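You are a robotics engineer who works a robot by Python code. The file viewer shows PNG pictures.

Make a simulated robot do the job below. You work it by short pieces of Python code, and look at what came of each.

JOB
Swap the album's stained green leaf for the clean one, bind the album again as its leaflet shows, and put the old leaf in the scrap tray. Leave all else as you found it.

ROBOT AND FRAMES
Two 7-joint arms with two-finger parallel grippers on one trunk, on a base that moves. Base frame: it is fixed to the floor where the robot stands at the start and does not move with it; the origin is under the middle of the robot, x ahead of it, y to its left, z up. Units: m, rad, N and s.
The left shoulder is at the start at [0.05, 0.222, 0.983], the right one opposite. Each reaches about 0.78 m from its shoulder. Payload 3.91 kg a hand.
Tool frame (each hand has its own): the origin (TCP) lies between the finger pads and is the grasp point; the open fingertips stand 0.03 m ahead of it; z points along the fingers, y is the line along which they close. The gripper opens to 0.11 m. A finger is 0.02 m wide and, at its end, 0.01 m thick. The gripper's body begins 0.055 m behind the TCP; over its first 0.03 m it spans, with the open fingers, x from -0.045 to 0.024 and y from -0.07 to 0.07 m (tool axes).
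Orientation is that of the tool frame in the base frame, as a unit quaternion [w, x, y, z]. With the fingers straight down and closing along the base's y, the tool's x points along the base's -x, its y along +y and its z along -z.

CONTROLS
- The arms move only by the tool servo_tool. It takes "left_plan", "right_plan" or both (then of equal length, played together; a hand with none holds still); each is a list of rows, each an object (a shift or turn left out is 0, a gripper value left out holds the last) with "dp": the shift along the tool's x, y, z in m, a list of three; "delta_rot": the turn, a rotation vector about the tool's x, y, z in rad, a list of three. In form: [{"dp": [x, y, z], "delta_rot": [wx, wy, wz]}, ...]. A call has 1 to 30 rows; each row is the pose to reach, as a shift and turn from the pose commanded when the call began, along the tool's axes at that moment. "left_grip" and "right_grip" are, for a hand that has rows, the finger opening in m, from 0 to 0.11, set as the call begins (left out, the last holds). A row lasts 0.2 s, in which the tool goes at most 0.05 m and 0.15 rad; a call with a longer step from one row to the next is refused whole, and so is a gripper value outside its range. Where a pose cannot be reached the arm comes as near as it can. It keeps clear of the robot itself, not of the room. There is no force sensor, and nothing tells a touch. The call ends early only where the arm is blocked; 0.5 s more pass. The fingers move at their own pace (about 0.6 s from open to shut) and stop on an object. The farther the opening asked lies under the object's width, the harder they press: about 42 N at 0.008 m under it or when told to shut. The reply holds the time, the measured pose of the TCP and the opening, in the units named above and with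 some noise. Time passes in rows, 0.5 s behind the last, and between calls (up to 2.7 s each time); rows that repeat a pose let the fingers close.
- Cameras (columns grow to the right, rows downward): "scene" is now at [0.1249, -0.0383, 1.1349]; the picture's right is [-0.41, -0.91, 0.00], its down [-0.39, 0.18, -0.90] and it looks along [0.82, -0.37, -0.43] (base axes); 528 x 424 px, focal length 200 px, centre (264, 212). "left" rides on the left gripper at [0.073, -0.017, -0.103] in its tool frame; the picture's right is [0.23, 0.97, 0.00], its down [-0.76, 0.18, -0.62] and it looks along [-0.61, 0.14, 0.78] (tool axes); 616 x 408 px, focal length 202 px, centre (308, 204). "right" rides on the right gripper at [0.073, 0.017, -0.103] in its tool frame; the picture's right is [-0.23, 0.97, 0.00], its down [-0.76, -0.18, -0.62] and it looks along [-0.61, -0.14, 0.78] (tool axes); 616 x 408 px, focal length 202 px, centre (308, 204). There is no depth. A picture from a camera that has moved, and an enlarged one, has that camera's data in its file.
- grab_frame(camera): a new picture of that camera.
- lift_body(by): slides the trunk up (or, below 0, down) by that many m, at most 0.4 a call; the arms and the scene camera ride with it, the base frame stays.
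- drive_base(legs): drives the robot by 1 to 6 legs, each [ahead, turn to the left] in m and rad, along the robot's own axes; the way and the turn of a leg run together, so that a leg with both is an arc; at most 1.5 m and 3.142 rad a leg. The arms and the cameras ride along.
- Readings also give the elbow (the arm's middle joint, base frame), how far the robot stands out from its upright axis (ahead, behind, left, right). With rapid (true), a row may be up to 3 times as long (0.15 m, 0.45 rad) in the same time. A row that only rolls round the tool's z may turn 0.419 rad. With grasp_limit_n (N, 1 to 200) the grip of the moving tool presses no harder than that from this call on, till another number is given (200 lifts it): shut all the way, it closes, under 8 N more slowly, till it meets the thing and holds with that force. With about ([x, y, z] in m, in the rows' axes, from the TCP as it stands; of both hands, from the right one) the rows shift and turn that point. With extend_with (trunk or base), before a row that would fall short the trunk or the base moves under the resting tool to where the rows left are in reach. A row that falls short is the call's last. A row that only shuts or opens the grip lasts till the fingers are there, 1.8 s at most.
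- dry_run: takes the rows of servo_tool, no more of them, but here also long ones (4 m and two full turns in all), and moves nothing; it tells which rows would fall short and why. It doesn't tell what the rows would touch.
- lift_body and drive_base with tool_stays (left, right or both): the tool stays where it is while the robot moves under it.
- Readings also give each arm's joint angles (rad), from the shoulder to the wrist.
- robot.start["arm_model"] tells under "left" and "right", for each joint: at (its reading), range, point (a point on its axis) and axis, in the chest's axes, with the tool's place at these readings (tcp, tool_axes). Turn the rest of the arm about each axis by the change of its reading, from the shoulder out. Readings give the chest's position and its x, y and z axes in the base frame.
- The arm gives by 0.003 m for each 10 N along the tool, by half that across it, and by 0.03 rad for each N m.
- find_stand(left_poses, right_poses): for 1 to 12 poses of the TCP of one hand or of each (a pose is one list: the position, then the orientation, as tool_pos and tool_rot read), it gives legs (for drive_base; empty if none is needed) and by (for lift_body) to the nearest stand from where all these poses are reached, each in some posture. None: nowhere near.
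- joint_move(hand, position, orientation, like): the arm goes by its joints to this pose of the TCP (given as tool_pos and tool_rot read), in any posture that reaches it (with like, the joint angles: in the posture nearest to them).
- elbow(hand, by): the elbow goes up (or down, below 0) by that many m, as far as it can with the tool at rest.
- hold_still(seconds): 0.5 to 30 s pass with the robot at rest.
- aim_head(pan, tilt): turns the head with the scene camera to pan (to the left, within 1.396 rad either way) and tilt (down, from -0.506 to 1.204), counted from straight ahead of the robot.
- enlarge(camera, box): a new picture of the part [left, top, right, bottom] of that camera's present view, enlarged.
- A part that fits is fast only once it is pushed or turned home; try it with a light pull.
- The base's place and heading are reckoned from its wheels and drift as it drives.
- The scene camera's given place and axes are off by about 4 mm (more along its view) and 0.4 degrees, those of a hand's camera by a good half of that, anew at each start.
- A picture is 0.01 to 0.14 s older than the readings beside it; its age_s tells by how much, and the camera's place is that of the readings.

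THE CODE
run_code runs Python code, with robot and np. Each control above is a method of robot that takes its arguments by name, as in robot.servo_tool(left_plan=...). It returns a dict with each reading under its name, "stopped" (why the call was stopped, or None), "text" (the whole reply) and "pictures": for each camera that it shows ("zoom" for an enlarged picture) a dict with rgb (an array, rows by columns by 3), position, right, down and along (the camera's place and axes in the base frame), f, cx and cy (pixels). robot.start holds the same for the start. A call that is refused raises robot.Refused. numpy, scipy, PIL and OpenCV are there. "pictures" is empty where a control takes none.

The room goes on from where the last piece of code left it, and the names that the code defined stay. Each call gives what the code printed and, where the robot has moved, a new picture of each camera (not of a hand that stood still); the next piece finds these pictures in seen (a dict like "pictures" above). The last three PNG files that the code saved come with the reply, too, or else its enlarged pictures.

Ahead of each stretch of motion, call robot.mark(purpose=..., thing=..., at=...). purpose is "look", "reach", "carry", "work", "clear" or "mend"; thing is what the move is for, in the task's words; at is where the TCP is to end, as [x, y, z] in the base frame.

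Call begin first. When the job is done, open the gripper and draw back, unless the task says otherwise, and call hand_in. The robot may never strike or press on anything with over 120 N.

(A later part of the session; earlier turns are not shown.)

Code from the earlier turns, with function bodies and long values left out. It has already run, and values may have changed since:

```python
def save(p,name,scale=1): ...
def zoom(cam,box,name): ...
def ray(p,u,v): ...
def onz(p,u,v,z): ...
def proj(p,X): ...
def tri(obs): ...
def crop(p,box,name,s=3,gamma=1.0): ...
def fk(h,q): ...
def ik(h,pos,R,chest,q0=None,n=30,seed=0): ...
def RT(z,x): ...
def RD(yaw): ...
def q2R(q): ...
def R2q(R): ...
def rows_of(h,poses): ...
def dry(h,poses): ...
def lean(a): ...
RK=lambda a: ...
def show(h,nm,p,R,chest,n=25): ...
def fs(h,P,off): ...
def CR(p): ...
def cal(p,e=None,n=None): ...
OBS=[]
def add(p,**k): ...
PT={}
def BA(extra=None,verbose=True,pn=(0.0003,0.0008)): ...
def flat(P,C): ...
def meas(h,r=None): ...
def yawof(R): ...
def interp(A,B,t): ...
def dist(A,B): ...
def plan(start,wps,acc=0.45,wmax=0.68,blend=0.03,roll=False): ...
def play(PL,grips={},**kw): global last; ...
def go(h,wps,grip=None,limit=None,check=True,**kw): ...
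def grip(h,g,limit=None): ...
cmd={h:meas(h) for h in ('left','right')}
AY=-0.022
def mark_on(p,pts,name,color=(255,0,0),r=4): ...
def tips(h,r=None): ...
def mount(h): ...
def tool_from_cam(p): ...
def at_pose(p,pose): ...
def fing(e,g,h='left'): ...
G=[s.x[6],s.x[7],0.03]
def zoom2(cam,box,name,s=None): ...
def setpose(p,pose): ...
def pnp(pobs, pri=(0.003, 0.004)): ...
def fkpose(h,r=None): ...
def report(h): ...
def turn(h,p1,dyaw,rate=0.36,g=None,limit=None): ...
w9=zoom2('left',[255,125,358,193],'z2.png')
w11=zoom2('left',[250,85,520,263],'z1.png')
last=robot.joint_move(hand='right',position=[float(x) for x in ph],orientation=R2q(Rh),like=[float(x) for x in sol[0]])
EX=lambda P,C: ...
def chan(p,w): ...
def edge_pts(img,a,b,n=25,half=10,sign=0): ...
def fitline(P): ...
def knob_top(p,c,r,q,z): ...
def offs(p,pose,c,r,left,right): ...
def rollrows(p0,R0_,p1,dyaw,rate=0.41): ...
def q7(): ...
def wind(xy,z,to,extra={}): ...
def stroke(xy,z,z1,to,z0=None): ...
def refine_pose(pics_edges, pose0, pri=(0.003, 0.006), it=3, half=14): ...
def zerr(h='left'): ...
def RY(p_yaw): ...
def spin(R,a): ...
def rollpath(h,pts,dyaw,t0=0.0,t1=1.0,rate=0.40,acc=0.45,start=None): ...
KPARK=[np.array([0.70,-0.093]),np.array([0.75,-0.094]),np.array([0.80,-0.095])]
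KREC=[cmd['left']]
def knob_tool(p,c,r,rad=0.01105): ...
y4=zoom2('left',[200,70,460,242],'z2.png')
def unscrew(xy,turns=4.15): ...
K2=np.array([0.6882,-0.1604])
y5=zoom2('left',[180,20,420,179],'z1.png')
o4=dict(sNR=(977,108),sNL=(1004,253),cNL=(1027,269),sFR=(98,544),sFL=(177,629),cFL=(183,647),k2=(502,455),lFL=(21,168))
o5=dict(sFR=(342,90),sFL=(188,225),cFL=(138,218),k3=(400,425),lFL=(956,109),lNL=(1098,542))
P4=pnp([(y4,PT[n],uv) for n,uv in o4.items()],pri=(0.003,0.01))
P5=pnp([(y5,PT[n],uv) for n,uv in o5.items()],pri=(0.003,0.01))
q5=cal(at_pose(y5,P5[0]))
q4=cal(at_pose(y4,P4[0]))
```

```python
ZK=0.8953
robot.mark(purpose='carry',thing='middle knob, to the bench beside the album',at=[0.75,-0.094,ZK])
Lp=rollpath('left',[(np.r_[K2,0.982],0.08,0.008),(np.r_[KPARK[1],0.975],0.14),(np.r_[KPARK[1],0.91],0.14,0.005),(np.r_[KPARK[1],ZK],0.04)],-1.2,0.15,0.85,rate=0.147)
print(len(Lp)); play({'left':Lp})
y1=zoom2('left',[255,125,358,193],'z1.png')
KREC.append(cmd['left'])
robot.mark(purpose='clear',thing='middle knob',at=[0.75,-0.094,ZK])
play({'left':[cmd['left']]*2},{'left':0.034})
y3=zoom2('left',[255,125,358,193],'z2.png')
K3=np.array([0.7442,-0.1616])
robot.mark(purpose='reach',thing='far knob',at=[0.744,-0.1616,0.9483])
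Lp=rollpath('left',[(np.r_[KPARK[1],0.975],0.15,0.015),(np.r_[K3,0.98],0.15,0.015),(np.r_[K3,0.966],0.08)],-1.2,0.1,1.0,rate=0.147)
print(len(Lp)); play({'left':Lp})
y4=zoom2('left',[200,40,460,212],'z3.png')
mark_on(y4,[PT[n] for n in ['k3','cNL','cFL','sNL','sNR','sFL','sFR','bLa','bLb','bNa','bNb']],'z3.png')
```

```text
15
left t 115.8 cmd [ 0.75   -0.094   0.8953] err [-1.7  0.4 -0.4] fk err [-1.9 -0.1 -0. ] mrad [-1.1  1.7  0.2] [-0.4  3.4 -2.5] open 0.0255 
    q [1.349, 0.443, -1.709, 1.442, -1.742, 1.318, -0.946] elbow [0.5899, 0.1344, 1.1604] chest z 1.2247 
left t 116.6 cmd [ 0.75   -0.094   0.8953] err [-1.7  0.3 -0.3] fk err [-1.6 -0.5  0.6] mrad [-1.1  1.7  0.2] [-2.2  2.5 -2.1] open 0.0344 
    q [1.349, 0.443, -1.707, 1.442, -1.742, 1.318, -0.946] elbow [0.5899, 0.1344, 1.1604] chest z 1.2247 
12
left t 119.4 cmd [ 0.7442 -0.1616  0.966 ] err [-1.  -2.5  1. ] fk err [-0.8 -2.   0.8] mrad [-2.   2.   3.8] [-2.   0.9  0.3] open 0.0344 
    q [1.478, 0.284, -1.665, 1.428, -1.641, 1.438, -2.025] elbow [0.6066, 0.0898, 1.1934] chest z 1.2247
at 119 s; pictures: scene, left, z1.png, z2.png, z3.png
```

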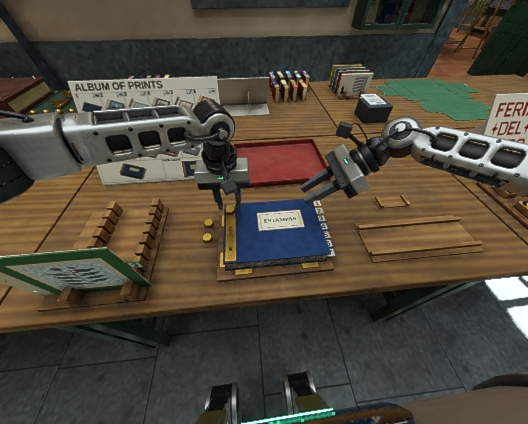

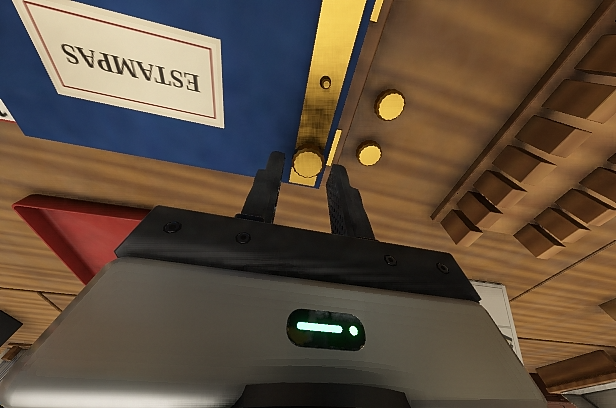

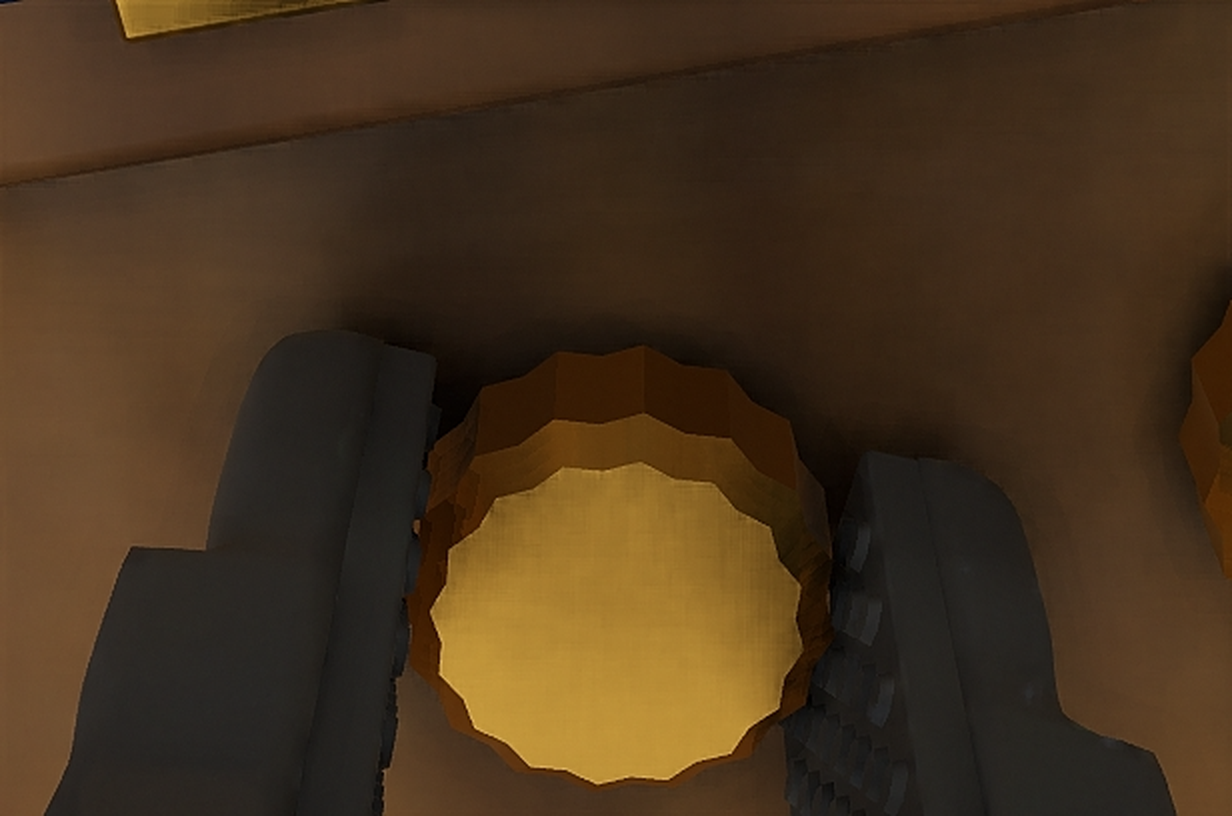

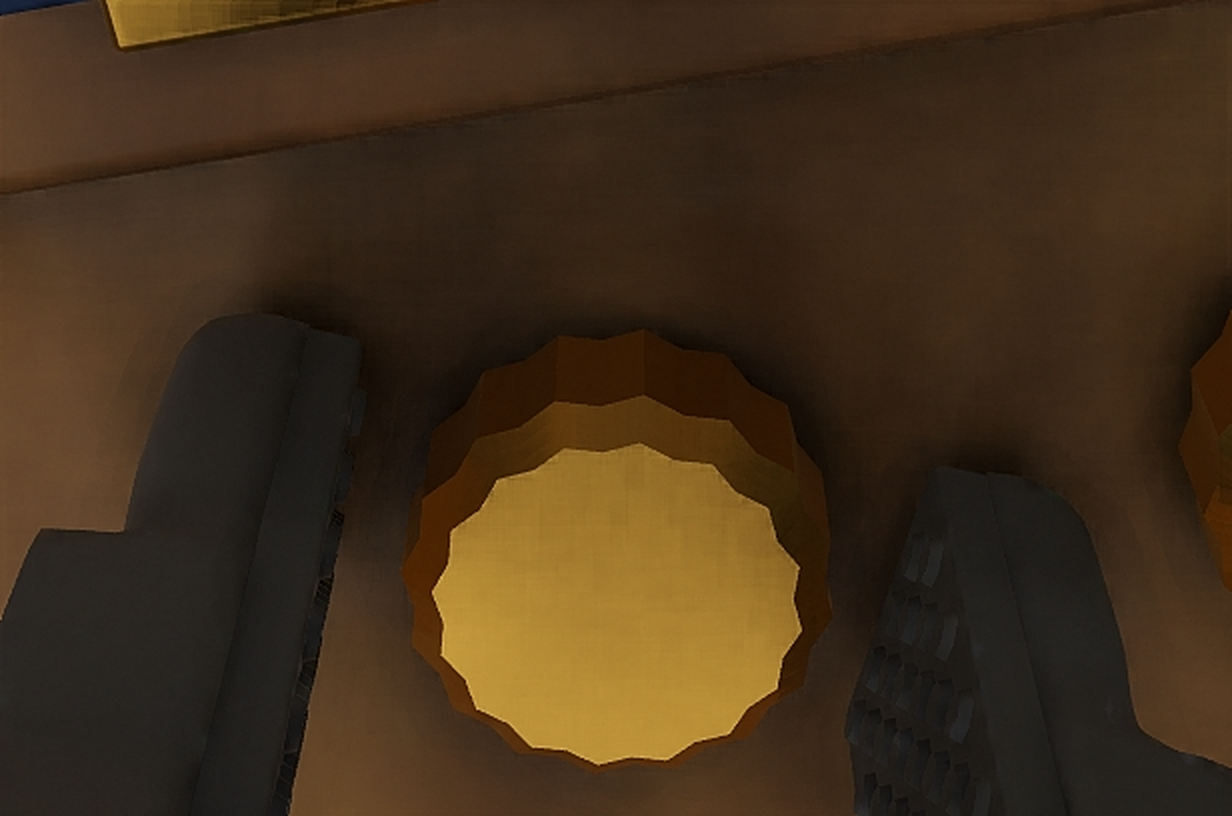

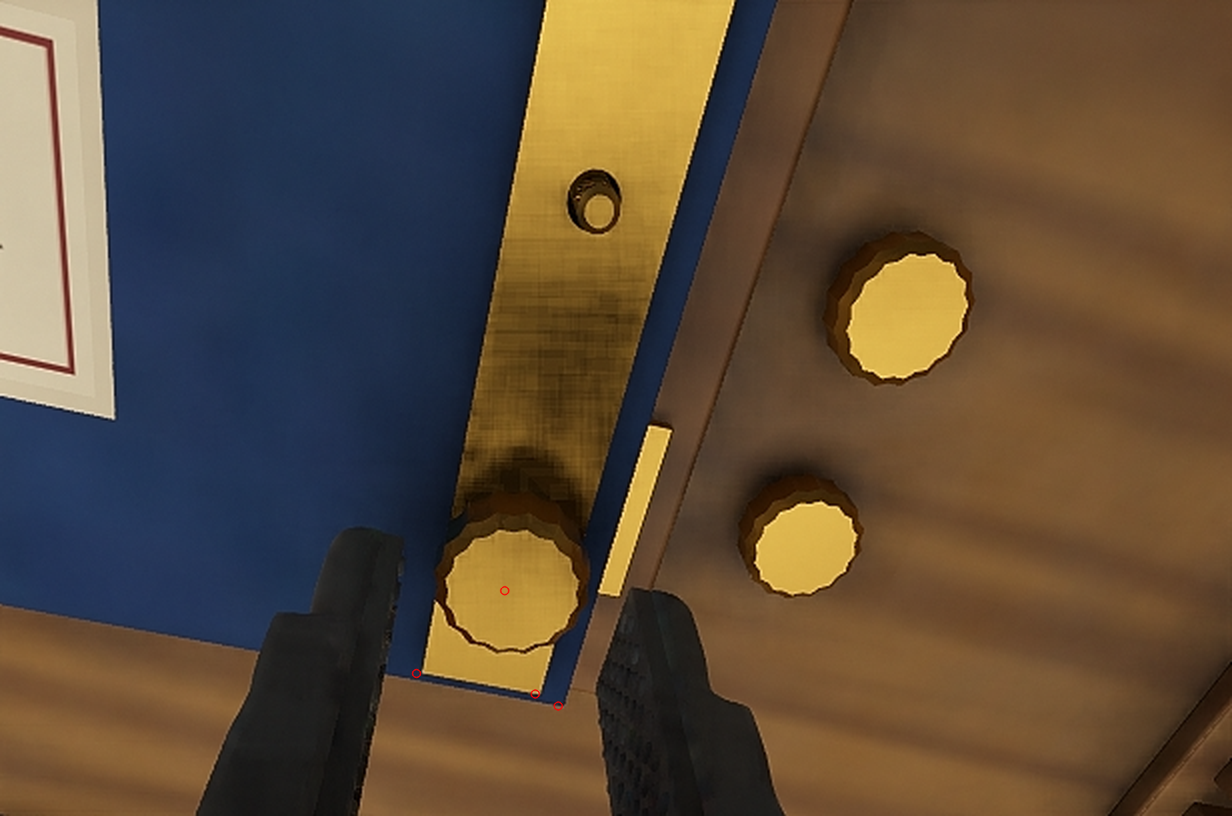

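```python
P4=pnp([(y4,PT[n],uv) for n,uv in dict(sFR=(422,673),sFL=(542,693),cFL=(566,706),k3=(512,590),lFL=(116,419),bLc=(672,429),bLd=(619,597)).items()],pri=(0.003,0.01)); print(P4[0][0],np.round(P4[1]*1000,1),P4[2])
q4b=cal(at_pose(y4,P4[0]))
print('parked1',tri([(q5,337,759),(q4,586,583),(q4b,908,315)]),'post2',onz(q4b,599,209,0.924))
for z in (0.872,0.875): print(z,knob_top(y4,(805,548),(52,47),q4b,z)[0])
robot.mark(purpose='work',thing='unscrew the far knob',at=[0.744,-0.1616,0.955])
K3=np.array([0.7442,-0.1612])
unscrew(K3)
y1=zoom2('left',[255,125,358,193],'z2.png')
y2=zoom2('right',[200,20,340,112],'z3.png')
```

```text
[ 0.7446 -0.1628  0.9663] [ 0.4 -1.2  0.3 -0.8  2.9  0.8] 0.521916408519302
parked1 (array([ 0.7003, -0.0935,  0.8742]), [0.0003, 0.0008, 0.0009]) post2 [ 0.6878 -0.1609  0.924 ]
0.872 [ 0.7498 -0.0934  0.0111]
0.875 [ 0.7486 -0.0947  0.0109]
left t 120.7 cmd [ 0.7442 -0.1612  0.9483] err [-1.6 -2.3 -1.3] fk err [-0.2 -1.6  0.6] mrad [ 0.6  1.9 -2.4] [-1.6  1.  -2.8] open 0.0344 
    q [1.456, 0.278, -1.693, 1.41, -1.655, 1.401, -2.623] elbow [0.611, 0.0861, 1.1877] chest z 1.2247 
left t 121.6 cmd [ 0.7442 -0.1612  0.9483] err [-1.7 -1.9 -0.9] fk err [-0.1 -0.9  0.9] mrad [-1.   2.6 -1. ] [-1.2  2.  -1.4] open 0.0334 
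    q [1.459, 0.279, -1.696, 1.41, -1.651, 1.4, -2.85] elbow [0.6102, 0.0894, 1.189] chest z 1.2247 
left t 125.7 cmd [ 0.7442 -0.1612  0.9498] err [-1.7 -2.  -0.8] fk err [ 0.1 -0.8 -1.8] mrad [1.3 1.5 7.3] [0.  3.3 7.5] open 0.0256 
    q [1.337, 0.283, -1.51, 1.414, -1.789, 1.532, 2.843] elbow [0.6031, 0.0885, 1.1554] chest z 1.2203 
left t 129.5 cmd [ 0.7442 -0.1612  0.9492] err [-2.2 -1.7 -0.4] fk err [-1.4 -1.1  0.3] mrad [-2.6 -1.  -1.7] [-0.7  1.8 -3.9] open 0.0331 
    q [1.478, 0.279, -1.716, 1.417, -1.632, 1.389, -2.84] elbow [0.6091, 0.0896, 1.1938] chest z 1.2227 
left t 133.6 cmd [ 0.7442 -0.1612  0.9507] err [-1.1 -1.1  0.6] fk err [-0.9 -1.4  0.2] mrad [1.3 1.5 1.8] [-0.2  2.7  0.6] open 0.025 
    q [1.342, 0.283, -1.515, 1.414, -1.784, 1.529, 2.834] elbow [0.6052, 0.0903, 1.158] chest z 1.2224 
left t 137.6 cmd [ 0.7442 -0.1612  0.9501] err [-0.9 -0.7  0.9] fk err [-1.1 -0.9  0.8] mrad [-4.5 -0.2 -0.6] [-6.3 -1.6 -1.4] open 0.0328 
    q [1.468, 0.286, -1.696, 1.424, -1.646, 1.398, -2.831] elbow [0.6131, 0.0918, 1.1897] chest z 1.2224 
left t 142.1 cmd [ 0.7442 -0.1612  0.9516] err [-1.5 -0.8 -0. ] fk err [-2.2 -1.  -1.6] mrad [ 3.  -2.6  2. ] [3.7 0.8 1.2] open 0.0246 
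    q [1.335, 0.284, -1.515, 1.417, -1.794, 1.529, 2.834] elbow [0.6018, 0.0896, 1.1594] chest z 1.2245 
left t 146.2 cmd [ 0.7442 -0.1612  0.951 ] err [-1.  -0.3 -0.4] fk err [-2.2 -1.4  0. ] mrad [-1.8  0.8  2.4] [ 0.5 -0.1  0.8] open 0.0327 
    q [1.466, 0.281, -1.7, 1.419, -1.648, 1.4, -2.831] elbow [0.6078, 0.0921, 1.1905] chest z 1.2246 
left t 150.4 cmd [ 0.7442 -0.1612  0.9525] err [-1.  -0.6  0.2] fk err [-0.9 -2.2 -0.4] mrad [ 1.5 -1.3  3.5] [-0.3 -2.1  2.2] open 0.0254 
    q [1.372, 0.286, -1.539, 1.424, -1.758, 1.518, 2.84] elbow [0.6075, 0.0913, 1.1628] chest z 1.2176 
left t 155.1 cmd [ 0.7442 -0.1612  0.9519] err [-1.2 -1.6 -1.1] fk err [-1.1 -2.9 -0.6] mrad [-1.8  0.8  2.5] [-1.5 -1.3  2. ] open 0.0334 
    q [1.478, 0.281, -1.693, 1.424, -1.639, 1.41, -2.836] elbow [0.6099, 0.0886, 1.1891] chest z 1.2176 
left t 158.2 cmd [ 0.7442 -0.1612  0.9553] err [-1.3 -2.4 -0.8] fk err [-1.  -1.1 -1.3] mrad [-1.9  0.7  4. ] [-0.8 -0.8  2.4] open 0.0255 
    q [1.449, 0.286, -1.632, 1.428, -1.674, 1.459, 0.485] elbow [0.6096, 0.0931, 1.1797] chest z 1.2143 
turns 4.15 -0.0010484465119679487
at 158 s; pictures: scene, left, z2.png, z3.png
```

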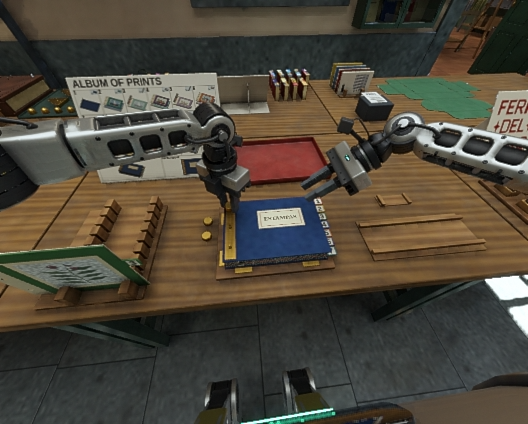

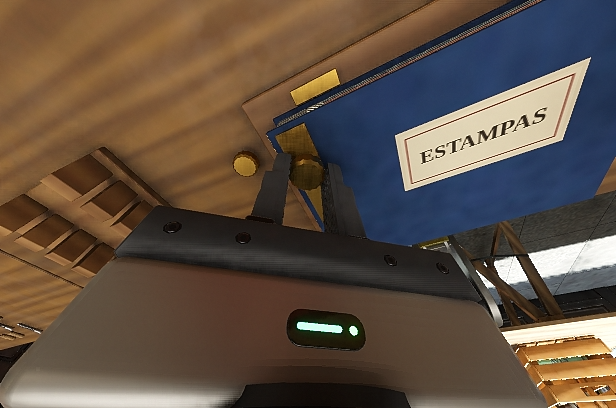

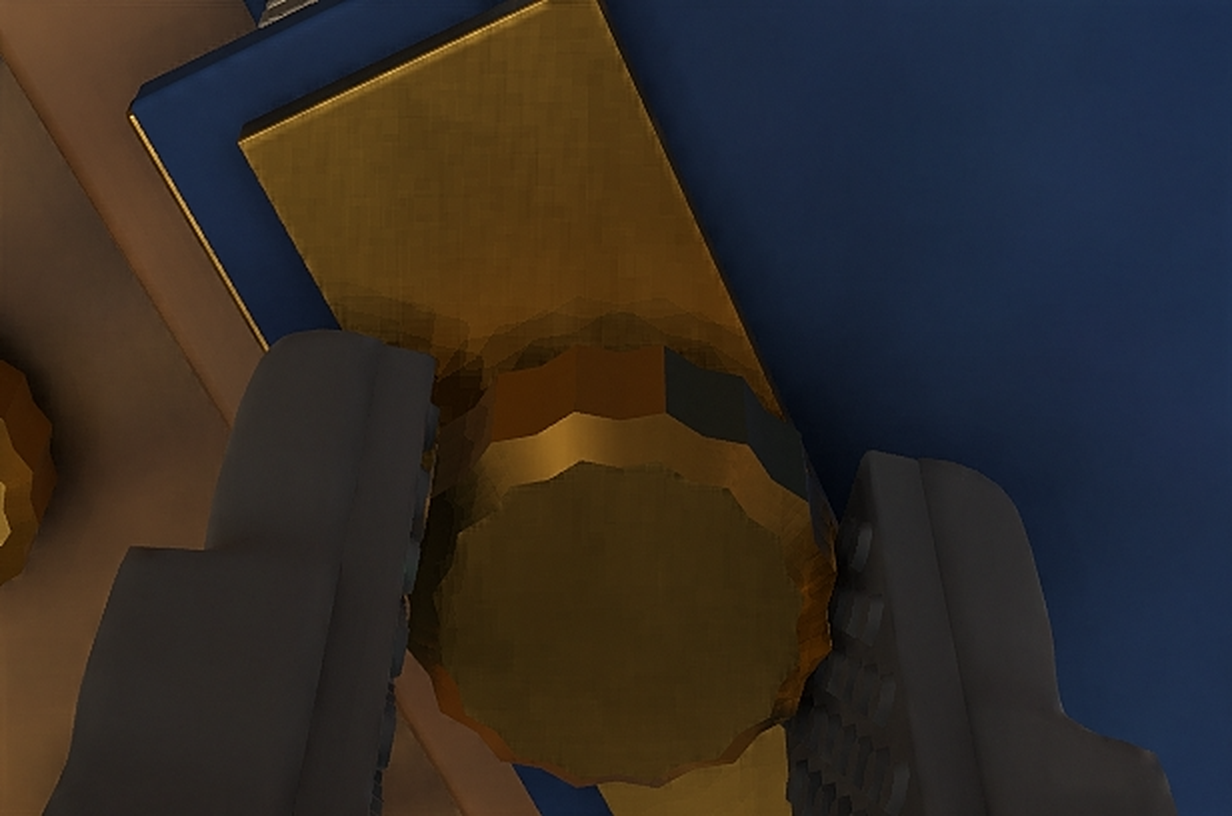

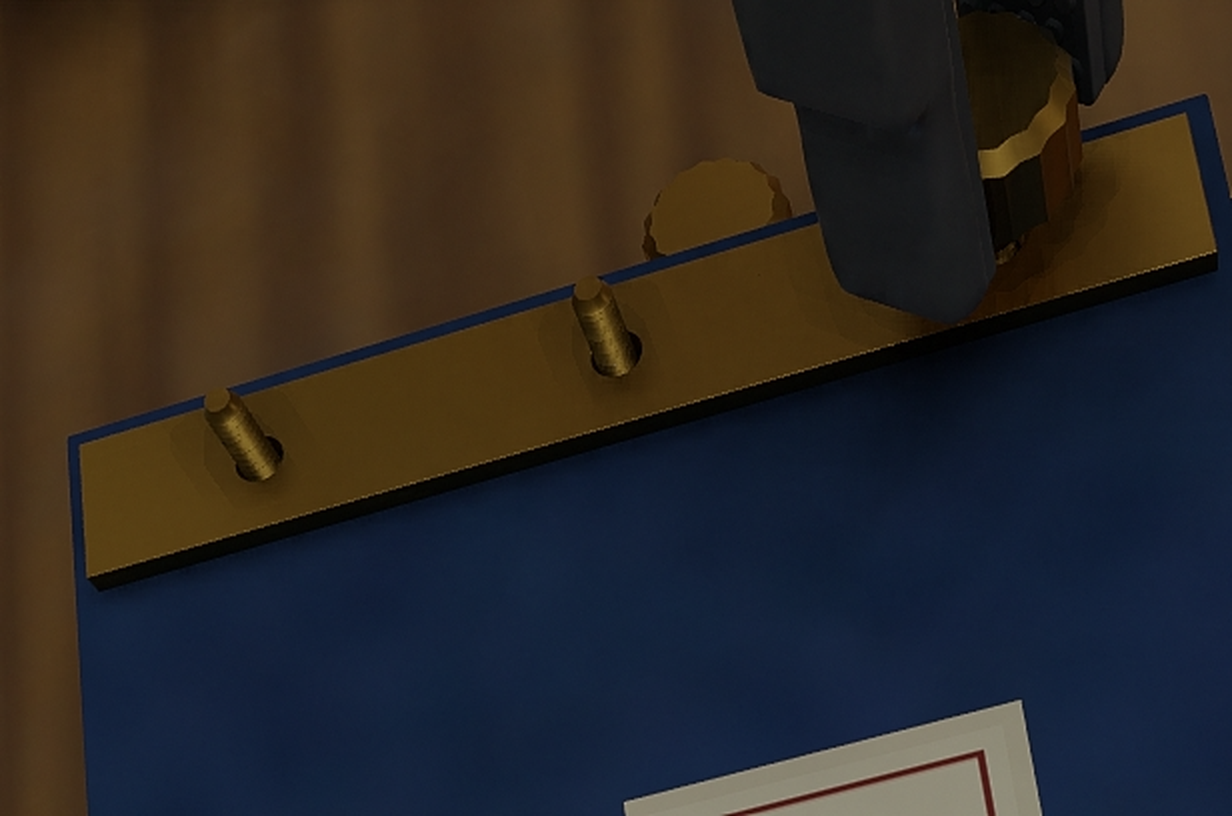

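```python
ZK=0.8935
robot.mark(purpose='carry',thing='far knob, to the bench beside the album',at=[0.80,-0.095,ZK])
Lp=rollpath('left',[(np.r_[K3,0.982],0.08,0.008),(np.r_[KPARK[2],0.975],0.14),(np.r_[KPARK[2],0.91],0.14,0.005),(np.r_[KPARK[2],ZK],0.04)],-1.2,0.15,0.85,rate=0.147)
print(len(Lp)); play({'left':Lp})
y1=zoom2('left',[255,125,358,193],'z1.png')
KREC.append(cmd['left'])
robot.mark(purpose='clear',thing='far knob',at=[0.80,-0.095,ZK])
play({'left':[cmd['left']]*2},{'left':0.034})
y3=zoom2('left',[255,125,358,193],'z2.png')
SC=np.array([0.6879,-0.1606]); RS=RD(np.pi+AY)
robot.mark(purpose='reach',thing='brass strip',at=[0.688,-0.1606,0.94])
dy=(np.pi+AY-yawof(cmd['left'][1])+np.pi)%(2*np.pi)-np.pi; print(dy)
Lp=rollpath('left',[(np.r_[KPARK[2],0.975],0.15,0.015),(np.r_[SC,0.98],0.15,0.015),(np.r_[SC,0.955],0.08)],dy,0.1,0.9,rate=0.147)
print(len(Lp)); play({'left':Lp})
y4=zoom2('left',[160,0,460,198],'z3.png')
mark_on(y4,[PT[n] for n in ['cNL','cFL','sNL','sNR','sFL','sFR','lNL','lFL']],'z3.png')
```

```text
15
left t 161.4 cmd [ 0.8    -0.095   0.8935] err [-2.3 -1.2 -0.4] fk err [-1.7 -0.2 -1.3] mrad [1.6 1.2 4.8] [2.3 1.7 5.1] open 0.0255 
    q [1.36, 0.328, -1.676, 1.162, -1.689, 1.337, -1.005] elbow [0.603, 0.1006, 1.1535] chest z 1.2143 
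left t 162.2 cmd [ 0.8    -0.095   0.8935] err [-2.3 -1.3 -0.4] fk err [-1.7  0.  -1.6] mrad [4.4 0.8 4.8] [3.2 2.  4.9] open 0.0333 
    q [1.36, 0.328, -1.677, 1.162, -1.689, 1.337, -1.005] elbow [0.603, 0.1006, 1.1535] chest z 1.2143 
-1.2914380495905657
14
left t 165.4 cmd [ 0.6879 -0.1606  0.955 ] err [-1.8 -0.6 -0.7] fk err [-2.  -1.  -0.4] mrad [ 8.  -2.1  4. ] [4.8 0.1 3.8] open 0.0333 
    q [1.477, 0.356, -1.695, 1.691, -1.679, 1.431, -1.808] elbow [0.6037, 0.1095, 1.1861] chest z 1.2174
at 165 s; pictures: scene, left, z1.png, z2.png, z3.png
```

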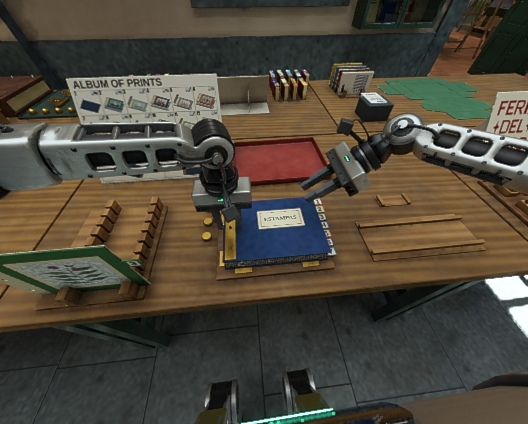

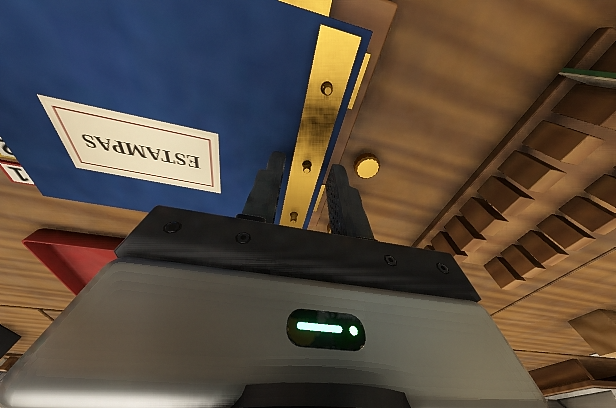

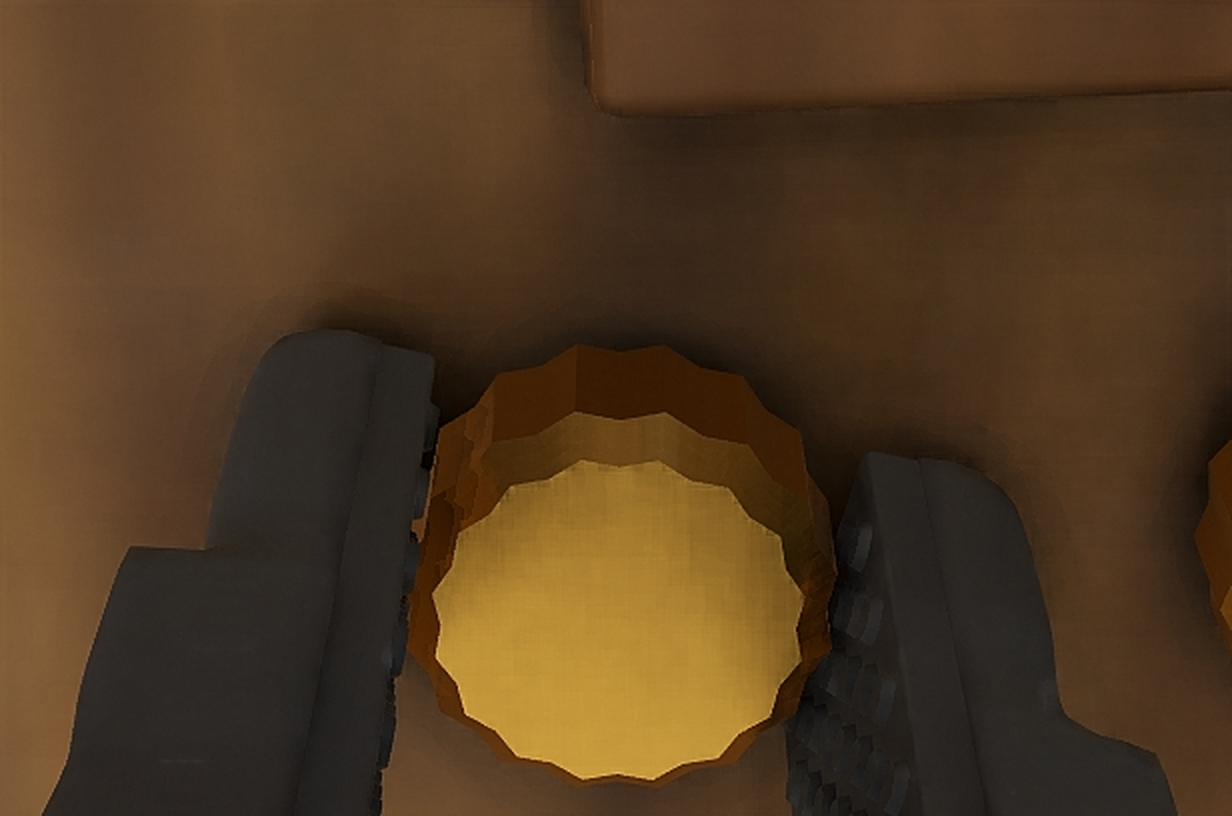

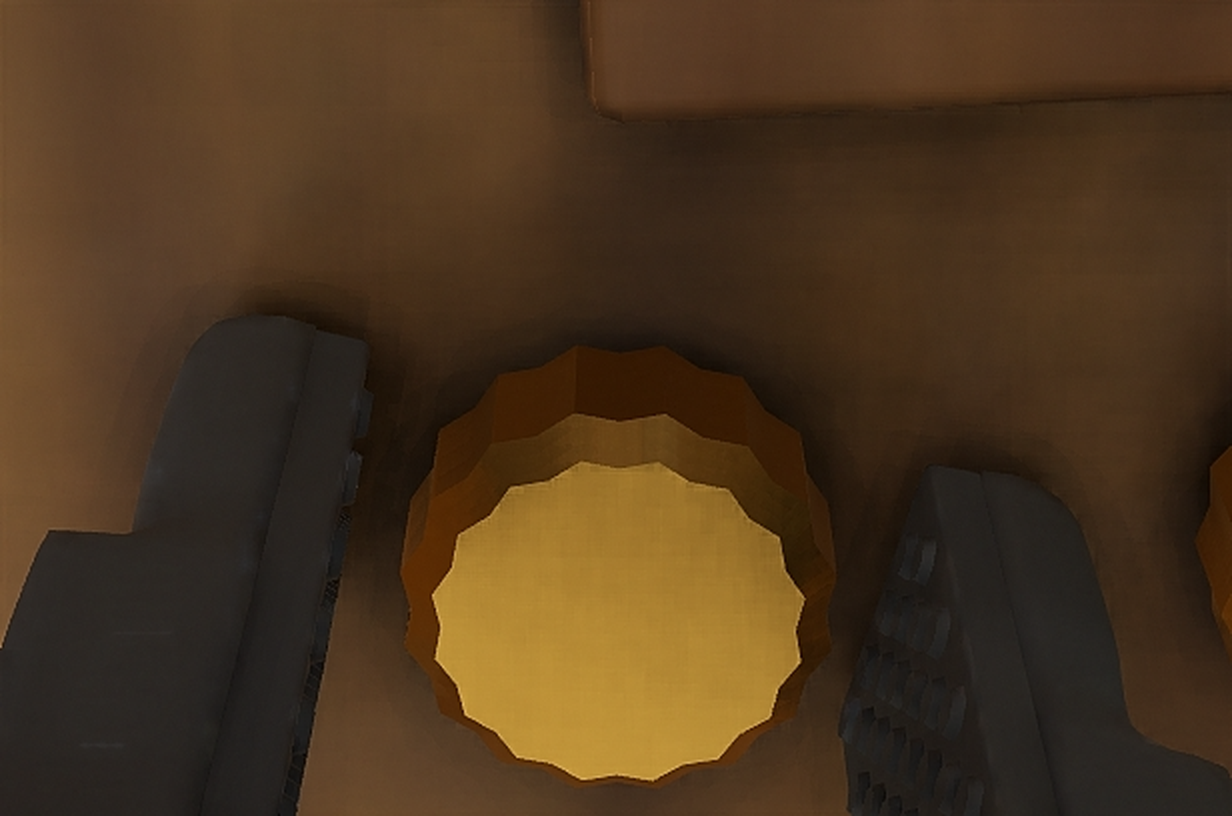

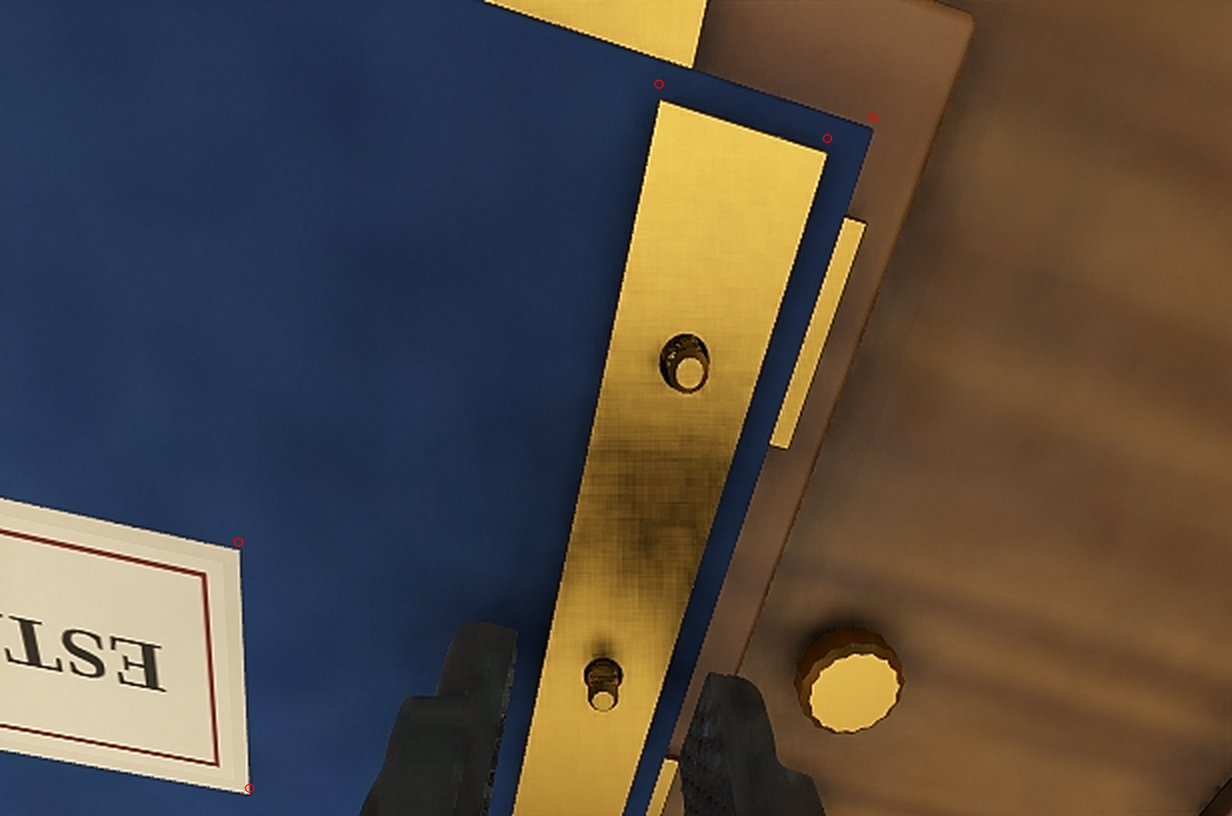

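```python
y6=zoom2('left',[250,140,370,235],'z1.png')
y7=zoom2('left',[0,80,230,232],'z2.png')
y8=zoom2('right',[200,20,420,165],'z3.png')
```

```text
at 165 s; pictures: z1.png, z2.png, z3.png
```

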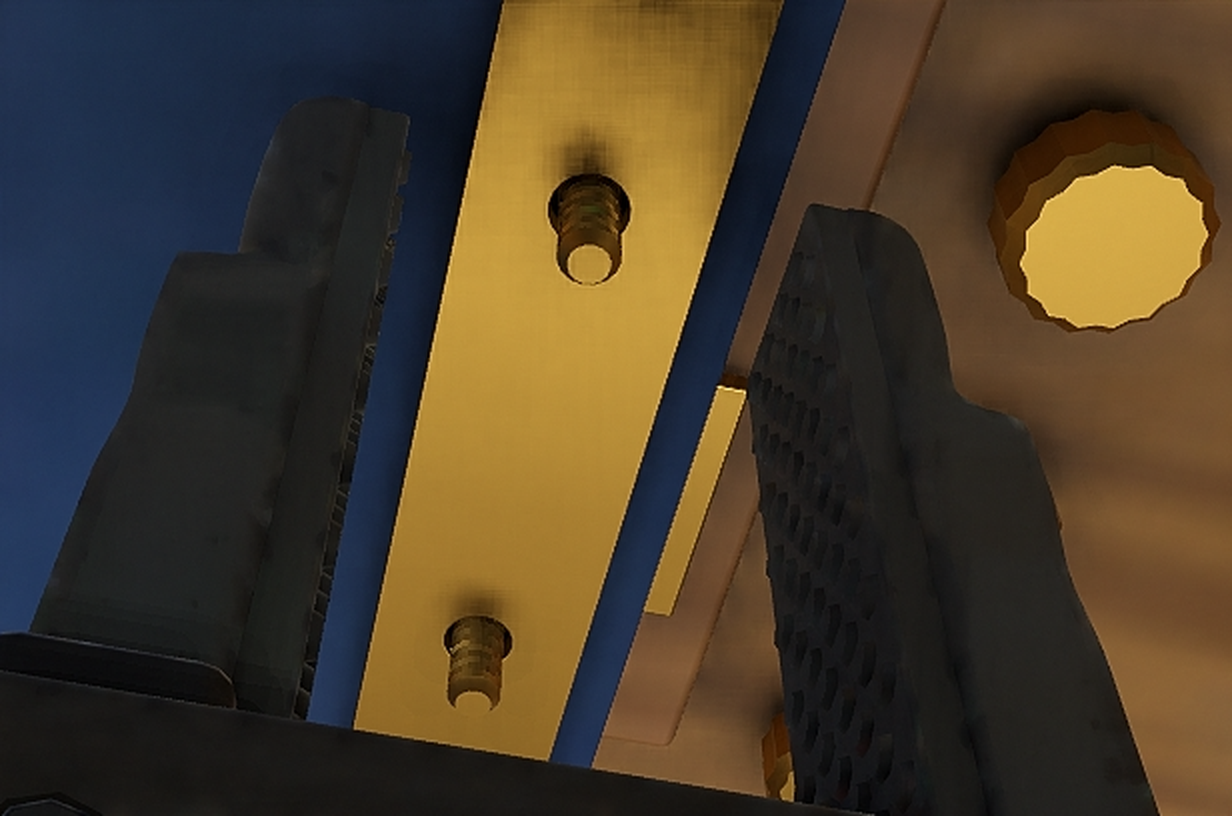

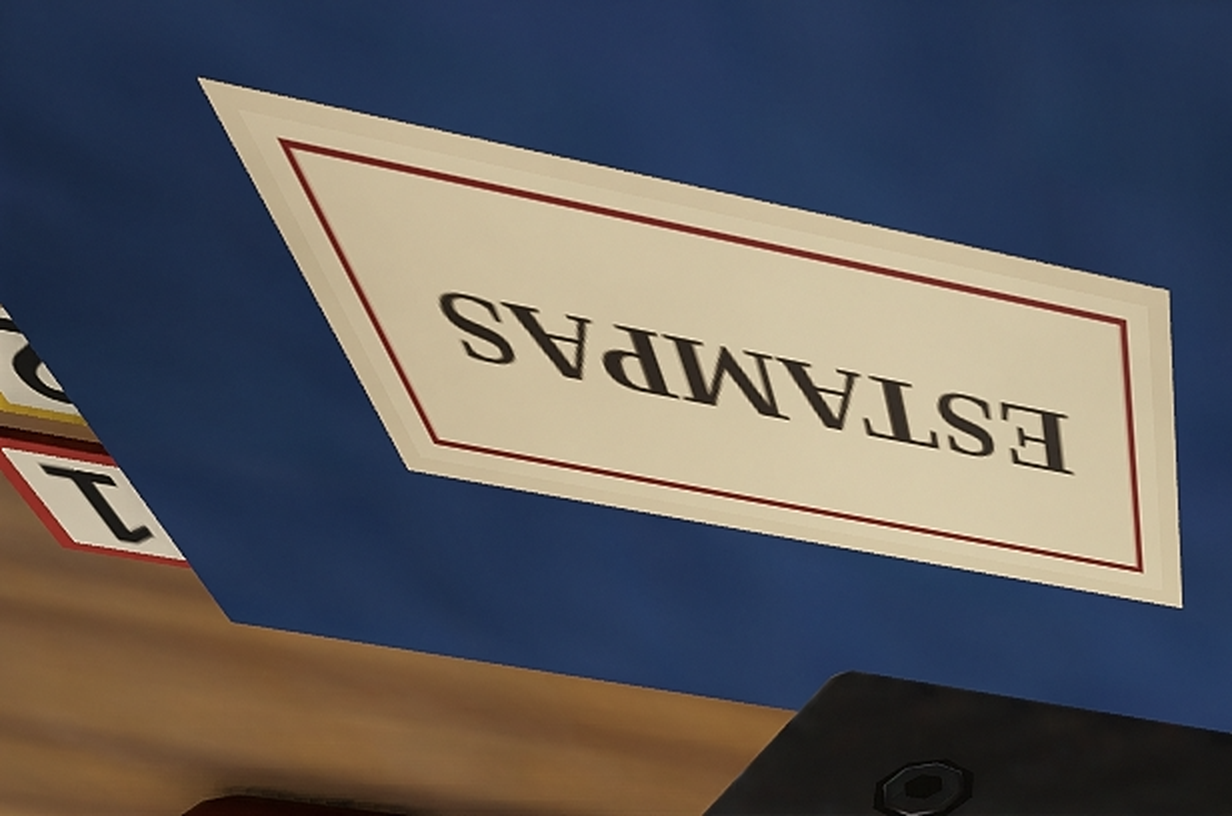

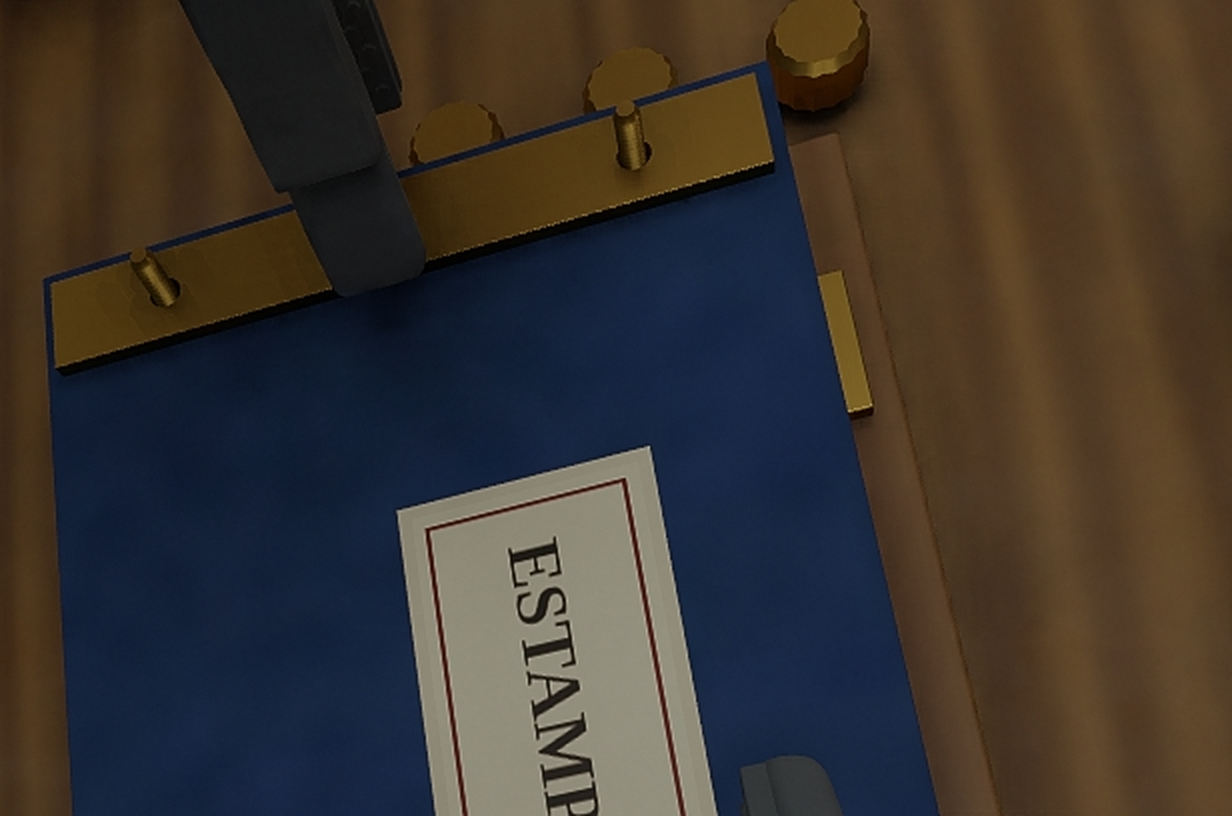

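```python
y6['sig']=2
add(y4,sNR=(661,100),sNL=(826,153),cNL=(873,129),lNL=(240,550),lFL=(250,795),p1=(689,372.5),p2=(603,701))
add(y6,p2=(589,263.5),h2=(589.5,210),p3=(473,704),h3=(478,639))
add(y7,lNL=(1169,290),lFL=(1183,608),lFR=(409,470),lNR=(197,76),cFR=(232,622),t1F=(64,547))
add(y8,cNL=(43,280),sNL=(51,284),sNR=(56,367),sFL=(756,72),sFR=(773,160),cFL=(767,62),lNL=(397,511),lFL=(650,446),p1=(140,255),p3=(624.5,106),h3=(633,155))
add(y5,**o5)
add(w11,sFL=(1143,244),cFL=(1176,196),lFL=(762,622),k2=(617,390)); add(w9,sNL=(149,352),cNL=(78,246))
def EX(P,C):
    r=flat(P,C)+fing(C['left'],G)+fing(C['right'],G,'right')
    z=np.array([P[n][2] for n in ('p1','p2','p3')]); r+=list((z-z.mean())/0.0001)
    r+=list((P['p1']+P['p3']-2*P['p2'])/0.0001)+[(P['h2'][2]-P['sNL'][2])/0.0001,(P['h3'][2]-P['sNL'][2])/0.0001]
    r+=list((P['h2']-P['p2'])[:2]/0.0002)+list((P['h3']-P['p3'])[:2]/0.0002)
    return r
BA(EX,pn=(0.001,0.004))
for n in ['p1','p2','p3','h2','h3','k1','k2','k3','cNL','cFL','cFR','cNR','sNL','sNR','sFL','sFR','t1F','t1N','t2F','t2N','t3F','t3N']: print(n,PT[n])
for g in (y4['grp'],y8['grp']):
    P=pnp([(p,PT[n],uv) for p,n,uv in OBS if p.get('grp')==g],pri=(0.003,0.01)); print(g,P[0][0],np.round(P[1]*1000,1),P[2])
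```

```text
scene rms px 0.79 worst k2 2.0 pose noise [ 0.1 -0.1  0.3 -1.   0.1 -0.2]
left rms px 0.55 worst bLb 1.4 pose noise [-0.2  0.5 -0.5 -1.2 -0.2 -0.6]
right rms px 1.38 worst k3 3.9 pose noise [ 0.8  1.3 -0.6 -0.3  1.5  0.1]
left rms px 0.73 worst sFL 1.7 pose noise [-0.7 -0.6 -0.5  1.7  1.1 -2.8]
left rms px 0.92 worst k1 1.3 pose noise [-0.7 -0.6 -0.5  1.7  1.1 -2.8]
left rms px 0.75 worst cNL 1.8 pose noise [-0.4  0.5 -0.4  2.   1.2  0.3]
left rms px 1.08 worst sNR 1.7 pose noise [-0.4  0.5 -0.4  2.   1.2  0.3]
right rms px 1.19 worst k3 3.3 pose noise [ 0.7 -0.3  0.1  1.6  3.1 -0.3]
left rms px 0.67 worst sNR 1.2 pose noise [-0.1 -0.7 -0.7 -0.5  2.7 -1.3]
left rms px 0.65 worst p3 0.9 pose noise [-0.1 -0.7 -0.7 -0.5  2.7 -1.3]
left rms px 0.26 worst cFR 0.5 pose noise [-0.1 -0.7 -0.7 -0.5  2.7 -1.3]
right rms px 0.88 worst sFL 2.5 pose noise [ 0.6 -0.9  2.5  0.3  2.4  1.8]
left rms px 0.40 worst k3 0.8 pose noise [ 0.7 -0.5 -0.   1.  -4.3  5.5]
left rms px 0.84 worst cFL 1.4 pose noise [ 0.   0.1  0.7  0.2 -3.2  9.4]
left rms px 0.57 worst sNL 0.8 pose noise [ 0.   0.1  0.7  0.2 -3.2  9.4]
{'scene': array([ 1. , -2. , 14. , -3.2,  0.3, -0.6]), 'left': array([ 0.8,  1.6, -3.6,  0.5,  0.8,  1.8]), 'right': array([-3.6, -1. ,  0.5,  2.2, -0.1, -2.9])}
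p1 [ 0.6321 -0.1591  0.924 ]
p2 [ 0.6881 -0.1602  0.924 ]
p3 [ 0.7441 -0.1613  0.924 ]
h2 [ 0.6882 -0.1602  0.9134]
h3 [ 0.7441 -0.1613  0.9134]
k1 [ 0.6321 -0.159   0.9282]
k2 [ 0.6885 -0.1599  0.9282]
k3 [ 0.7444 -0.1613  0.9282]
cNL [ 0.5999 -0.1404  0.9102]
cFL [ 0.7774 -0.144   0.9101]
cFR [ 0.7722 -0.3921  0.9101]
cNR [ 0.5946 -0.3883  0.9101]
sNL [ 0.6037 -0.1464  0.9134]
sNR [ 0.6031 -0.1703  0.9133]
sFL [ 0.7733 -0.1498  0.9133]
sFR [ 0.7728 -0.1737  0.9134]
t1F [ 0.7646 -0.4164  0.9059]
t1N [ 0.7425 -0.4152  0.9058]
t2F [ 0.7397 -0.4155  0.903 ]
t2N [ 0.7191 -0.4151  0.9019]
t3F [ 0.7161 -0.4151  0.8986]
t3N [ 0.6956 -0.4145  0.8969]
('left', 165.4) [ 0.6869 -0.1605  0.9552] [-1.   0.1  0.2  1.6 -0.7  2.7] 0.4091830181708782
('right', 165.4) [ 0.7208 -0.3686  0.9969] [ 0.8  1.4 -3.1  1.6 -1.4 -1.5] 0.6900295140791105
at 165 s; pictures: none, as the robot has not moved
```

```python
AY=-0.0198; RS=RD(np.pi+AY); RA=spin(np.eye(3),AY)
SC=np.array([0.6886,-0.1602])
go('left',[(np.r_[SC,0.9400],RS,0.04)])
play({'left':[cmd['left']]*2},{'left':0.018})
y6=zoom2('left',[250,140,370,235],'z1.png')
robot.mark(purpose='carry',thing='brass strip, to the bench beside the album',at=[0.78,-0.045,0.889])
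go('left',[(np.r_[SC,0.9590],RS,0.03)])
y4=zoom2('left',[240,20,420,235],'z2.png')
y8=zoom2('right',[200,20,340,112],'z3.png')
```

```text
left t 166.3 cmd [ 0.6886 -0.1602  0.94  ] err [-0.3 -1.6 -0.5] fk err [-1.6 -1.2  0.7] mrad [ 2.  -2.   3.8] [ 2.7 -0.   5.3] open 0.0334 
    q [1.452, 0.351, -1.71, 1.672, -1.702, 1.407, -1.813] elbow [0.6037, 0.1121, 1.1821] chest z 1.2175 
left t 167.1 cmd [ 0.6886 -0.1602  0.94  ] err [-0.1 -1.6 -0.6] fk err [-1.3 -1.3  0.9] mrad [-0.  -2.   1.8] [ 0.  -1.4  1.2] open 0.0232 
    q [1.452, 0.353, -1.709, 1.674, -1.703, 1.405, -1.817] elbow [0.6041, 0.1103, 1.1829] chest z 1.2174 
left t 168.3 cmd [ 0.6886 -0.1602  0.959 ] err [-1.3 -0.7 -0.2] fk err [-0.2 -1.  -0.1] mrad [-0.  -2.   1.8] [-0.2 -2.4  4.1] open 0.0232 
    q [1.482, 0.36, -1.686, 1.689, -1.674, 1.435, -1.813] elbow [0.6051, 0.1129, 1.1875] chest z 1.2173
at 168 s; pictures: scene, left, z1.png, z2.png, z3.png
```

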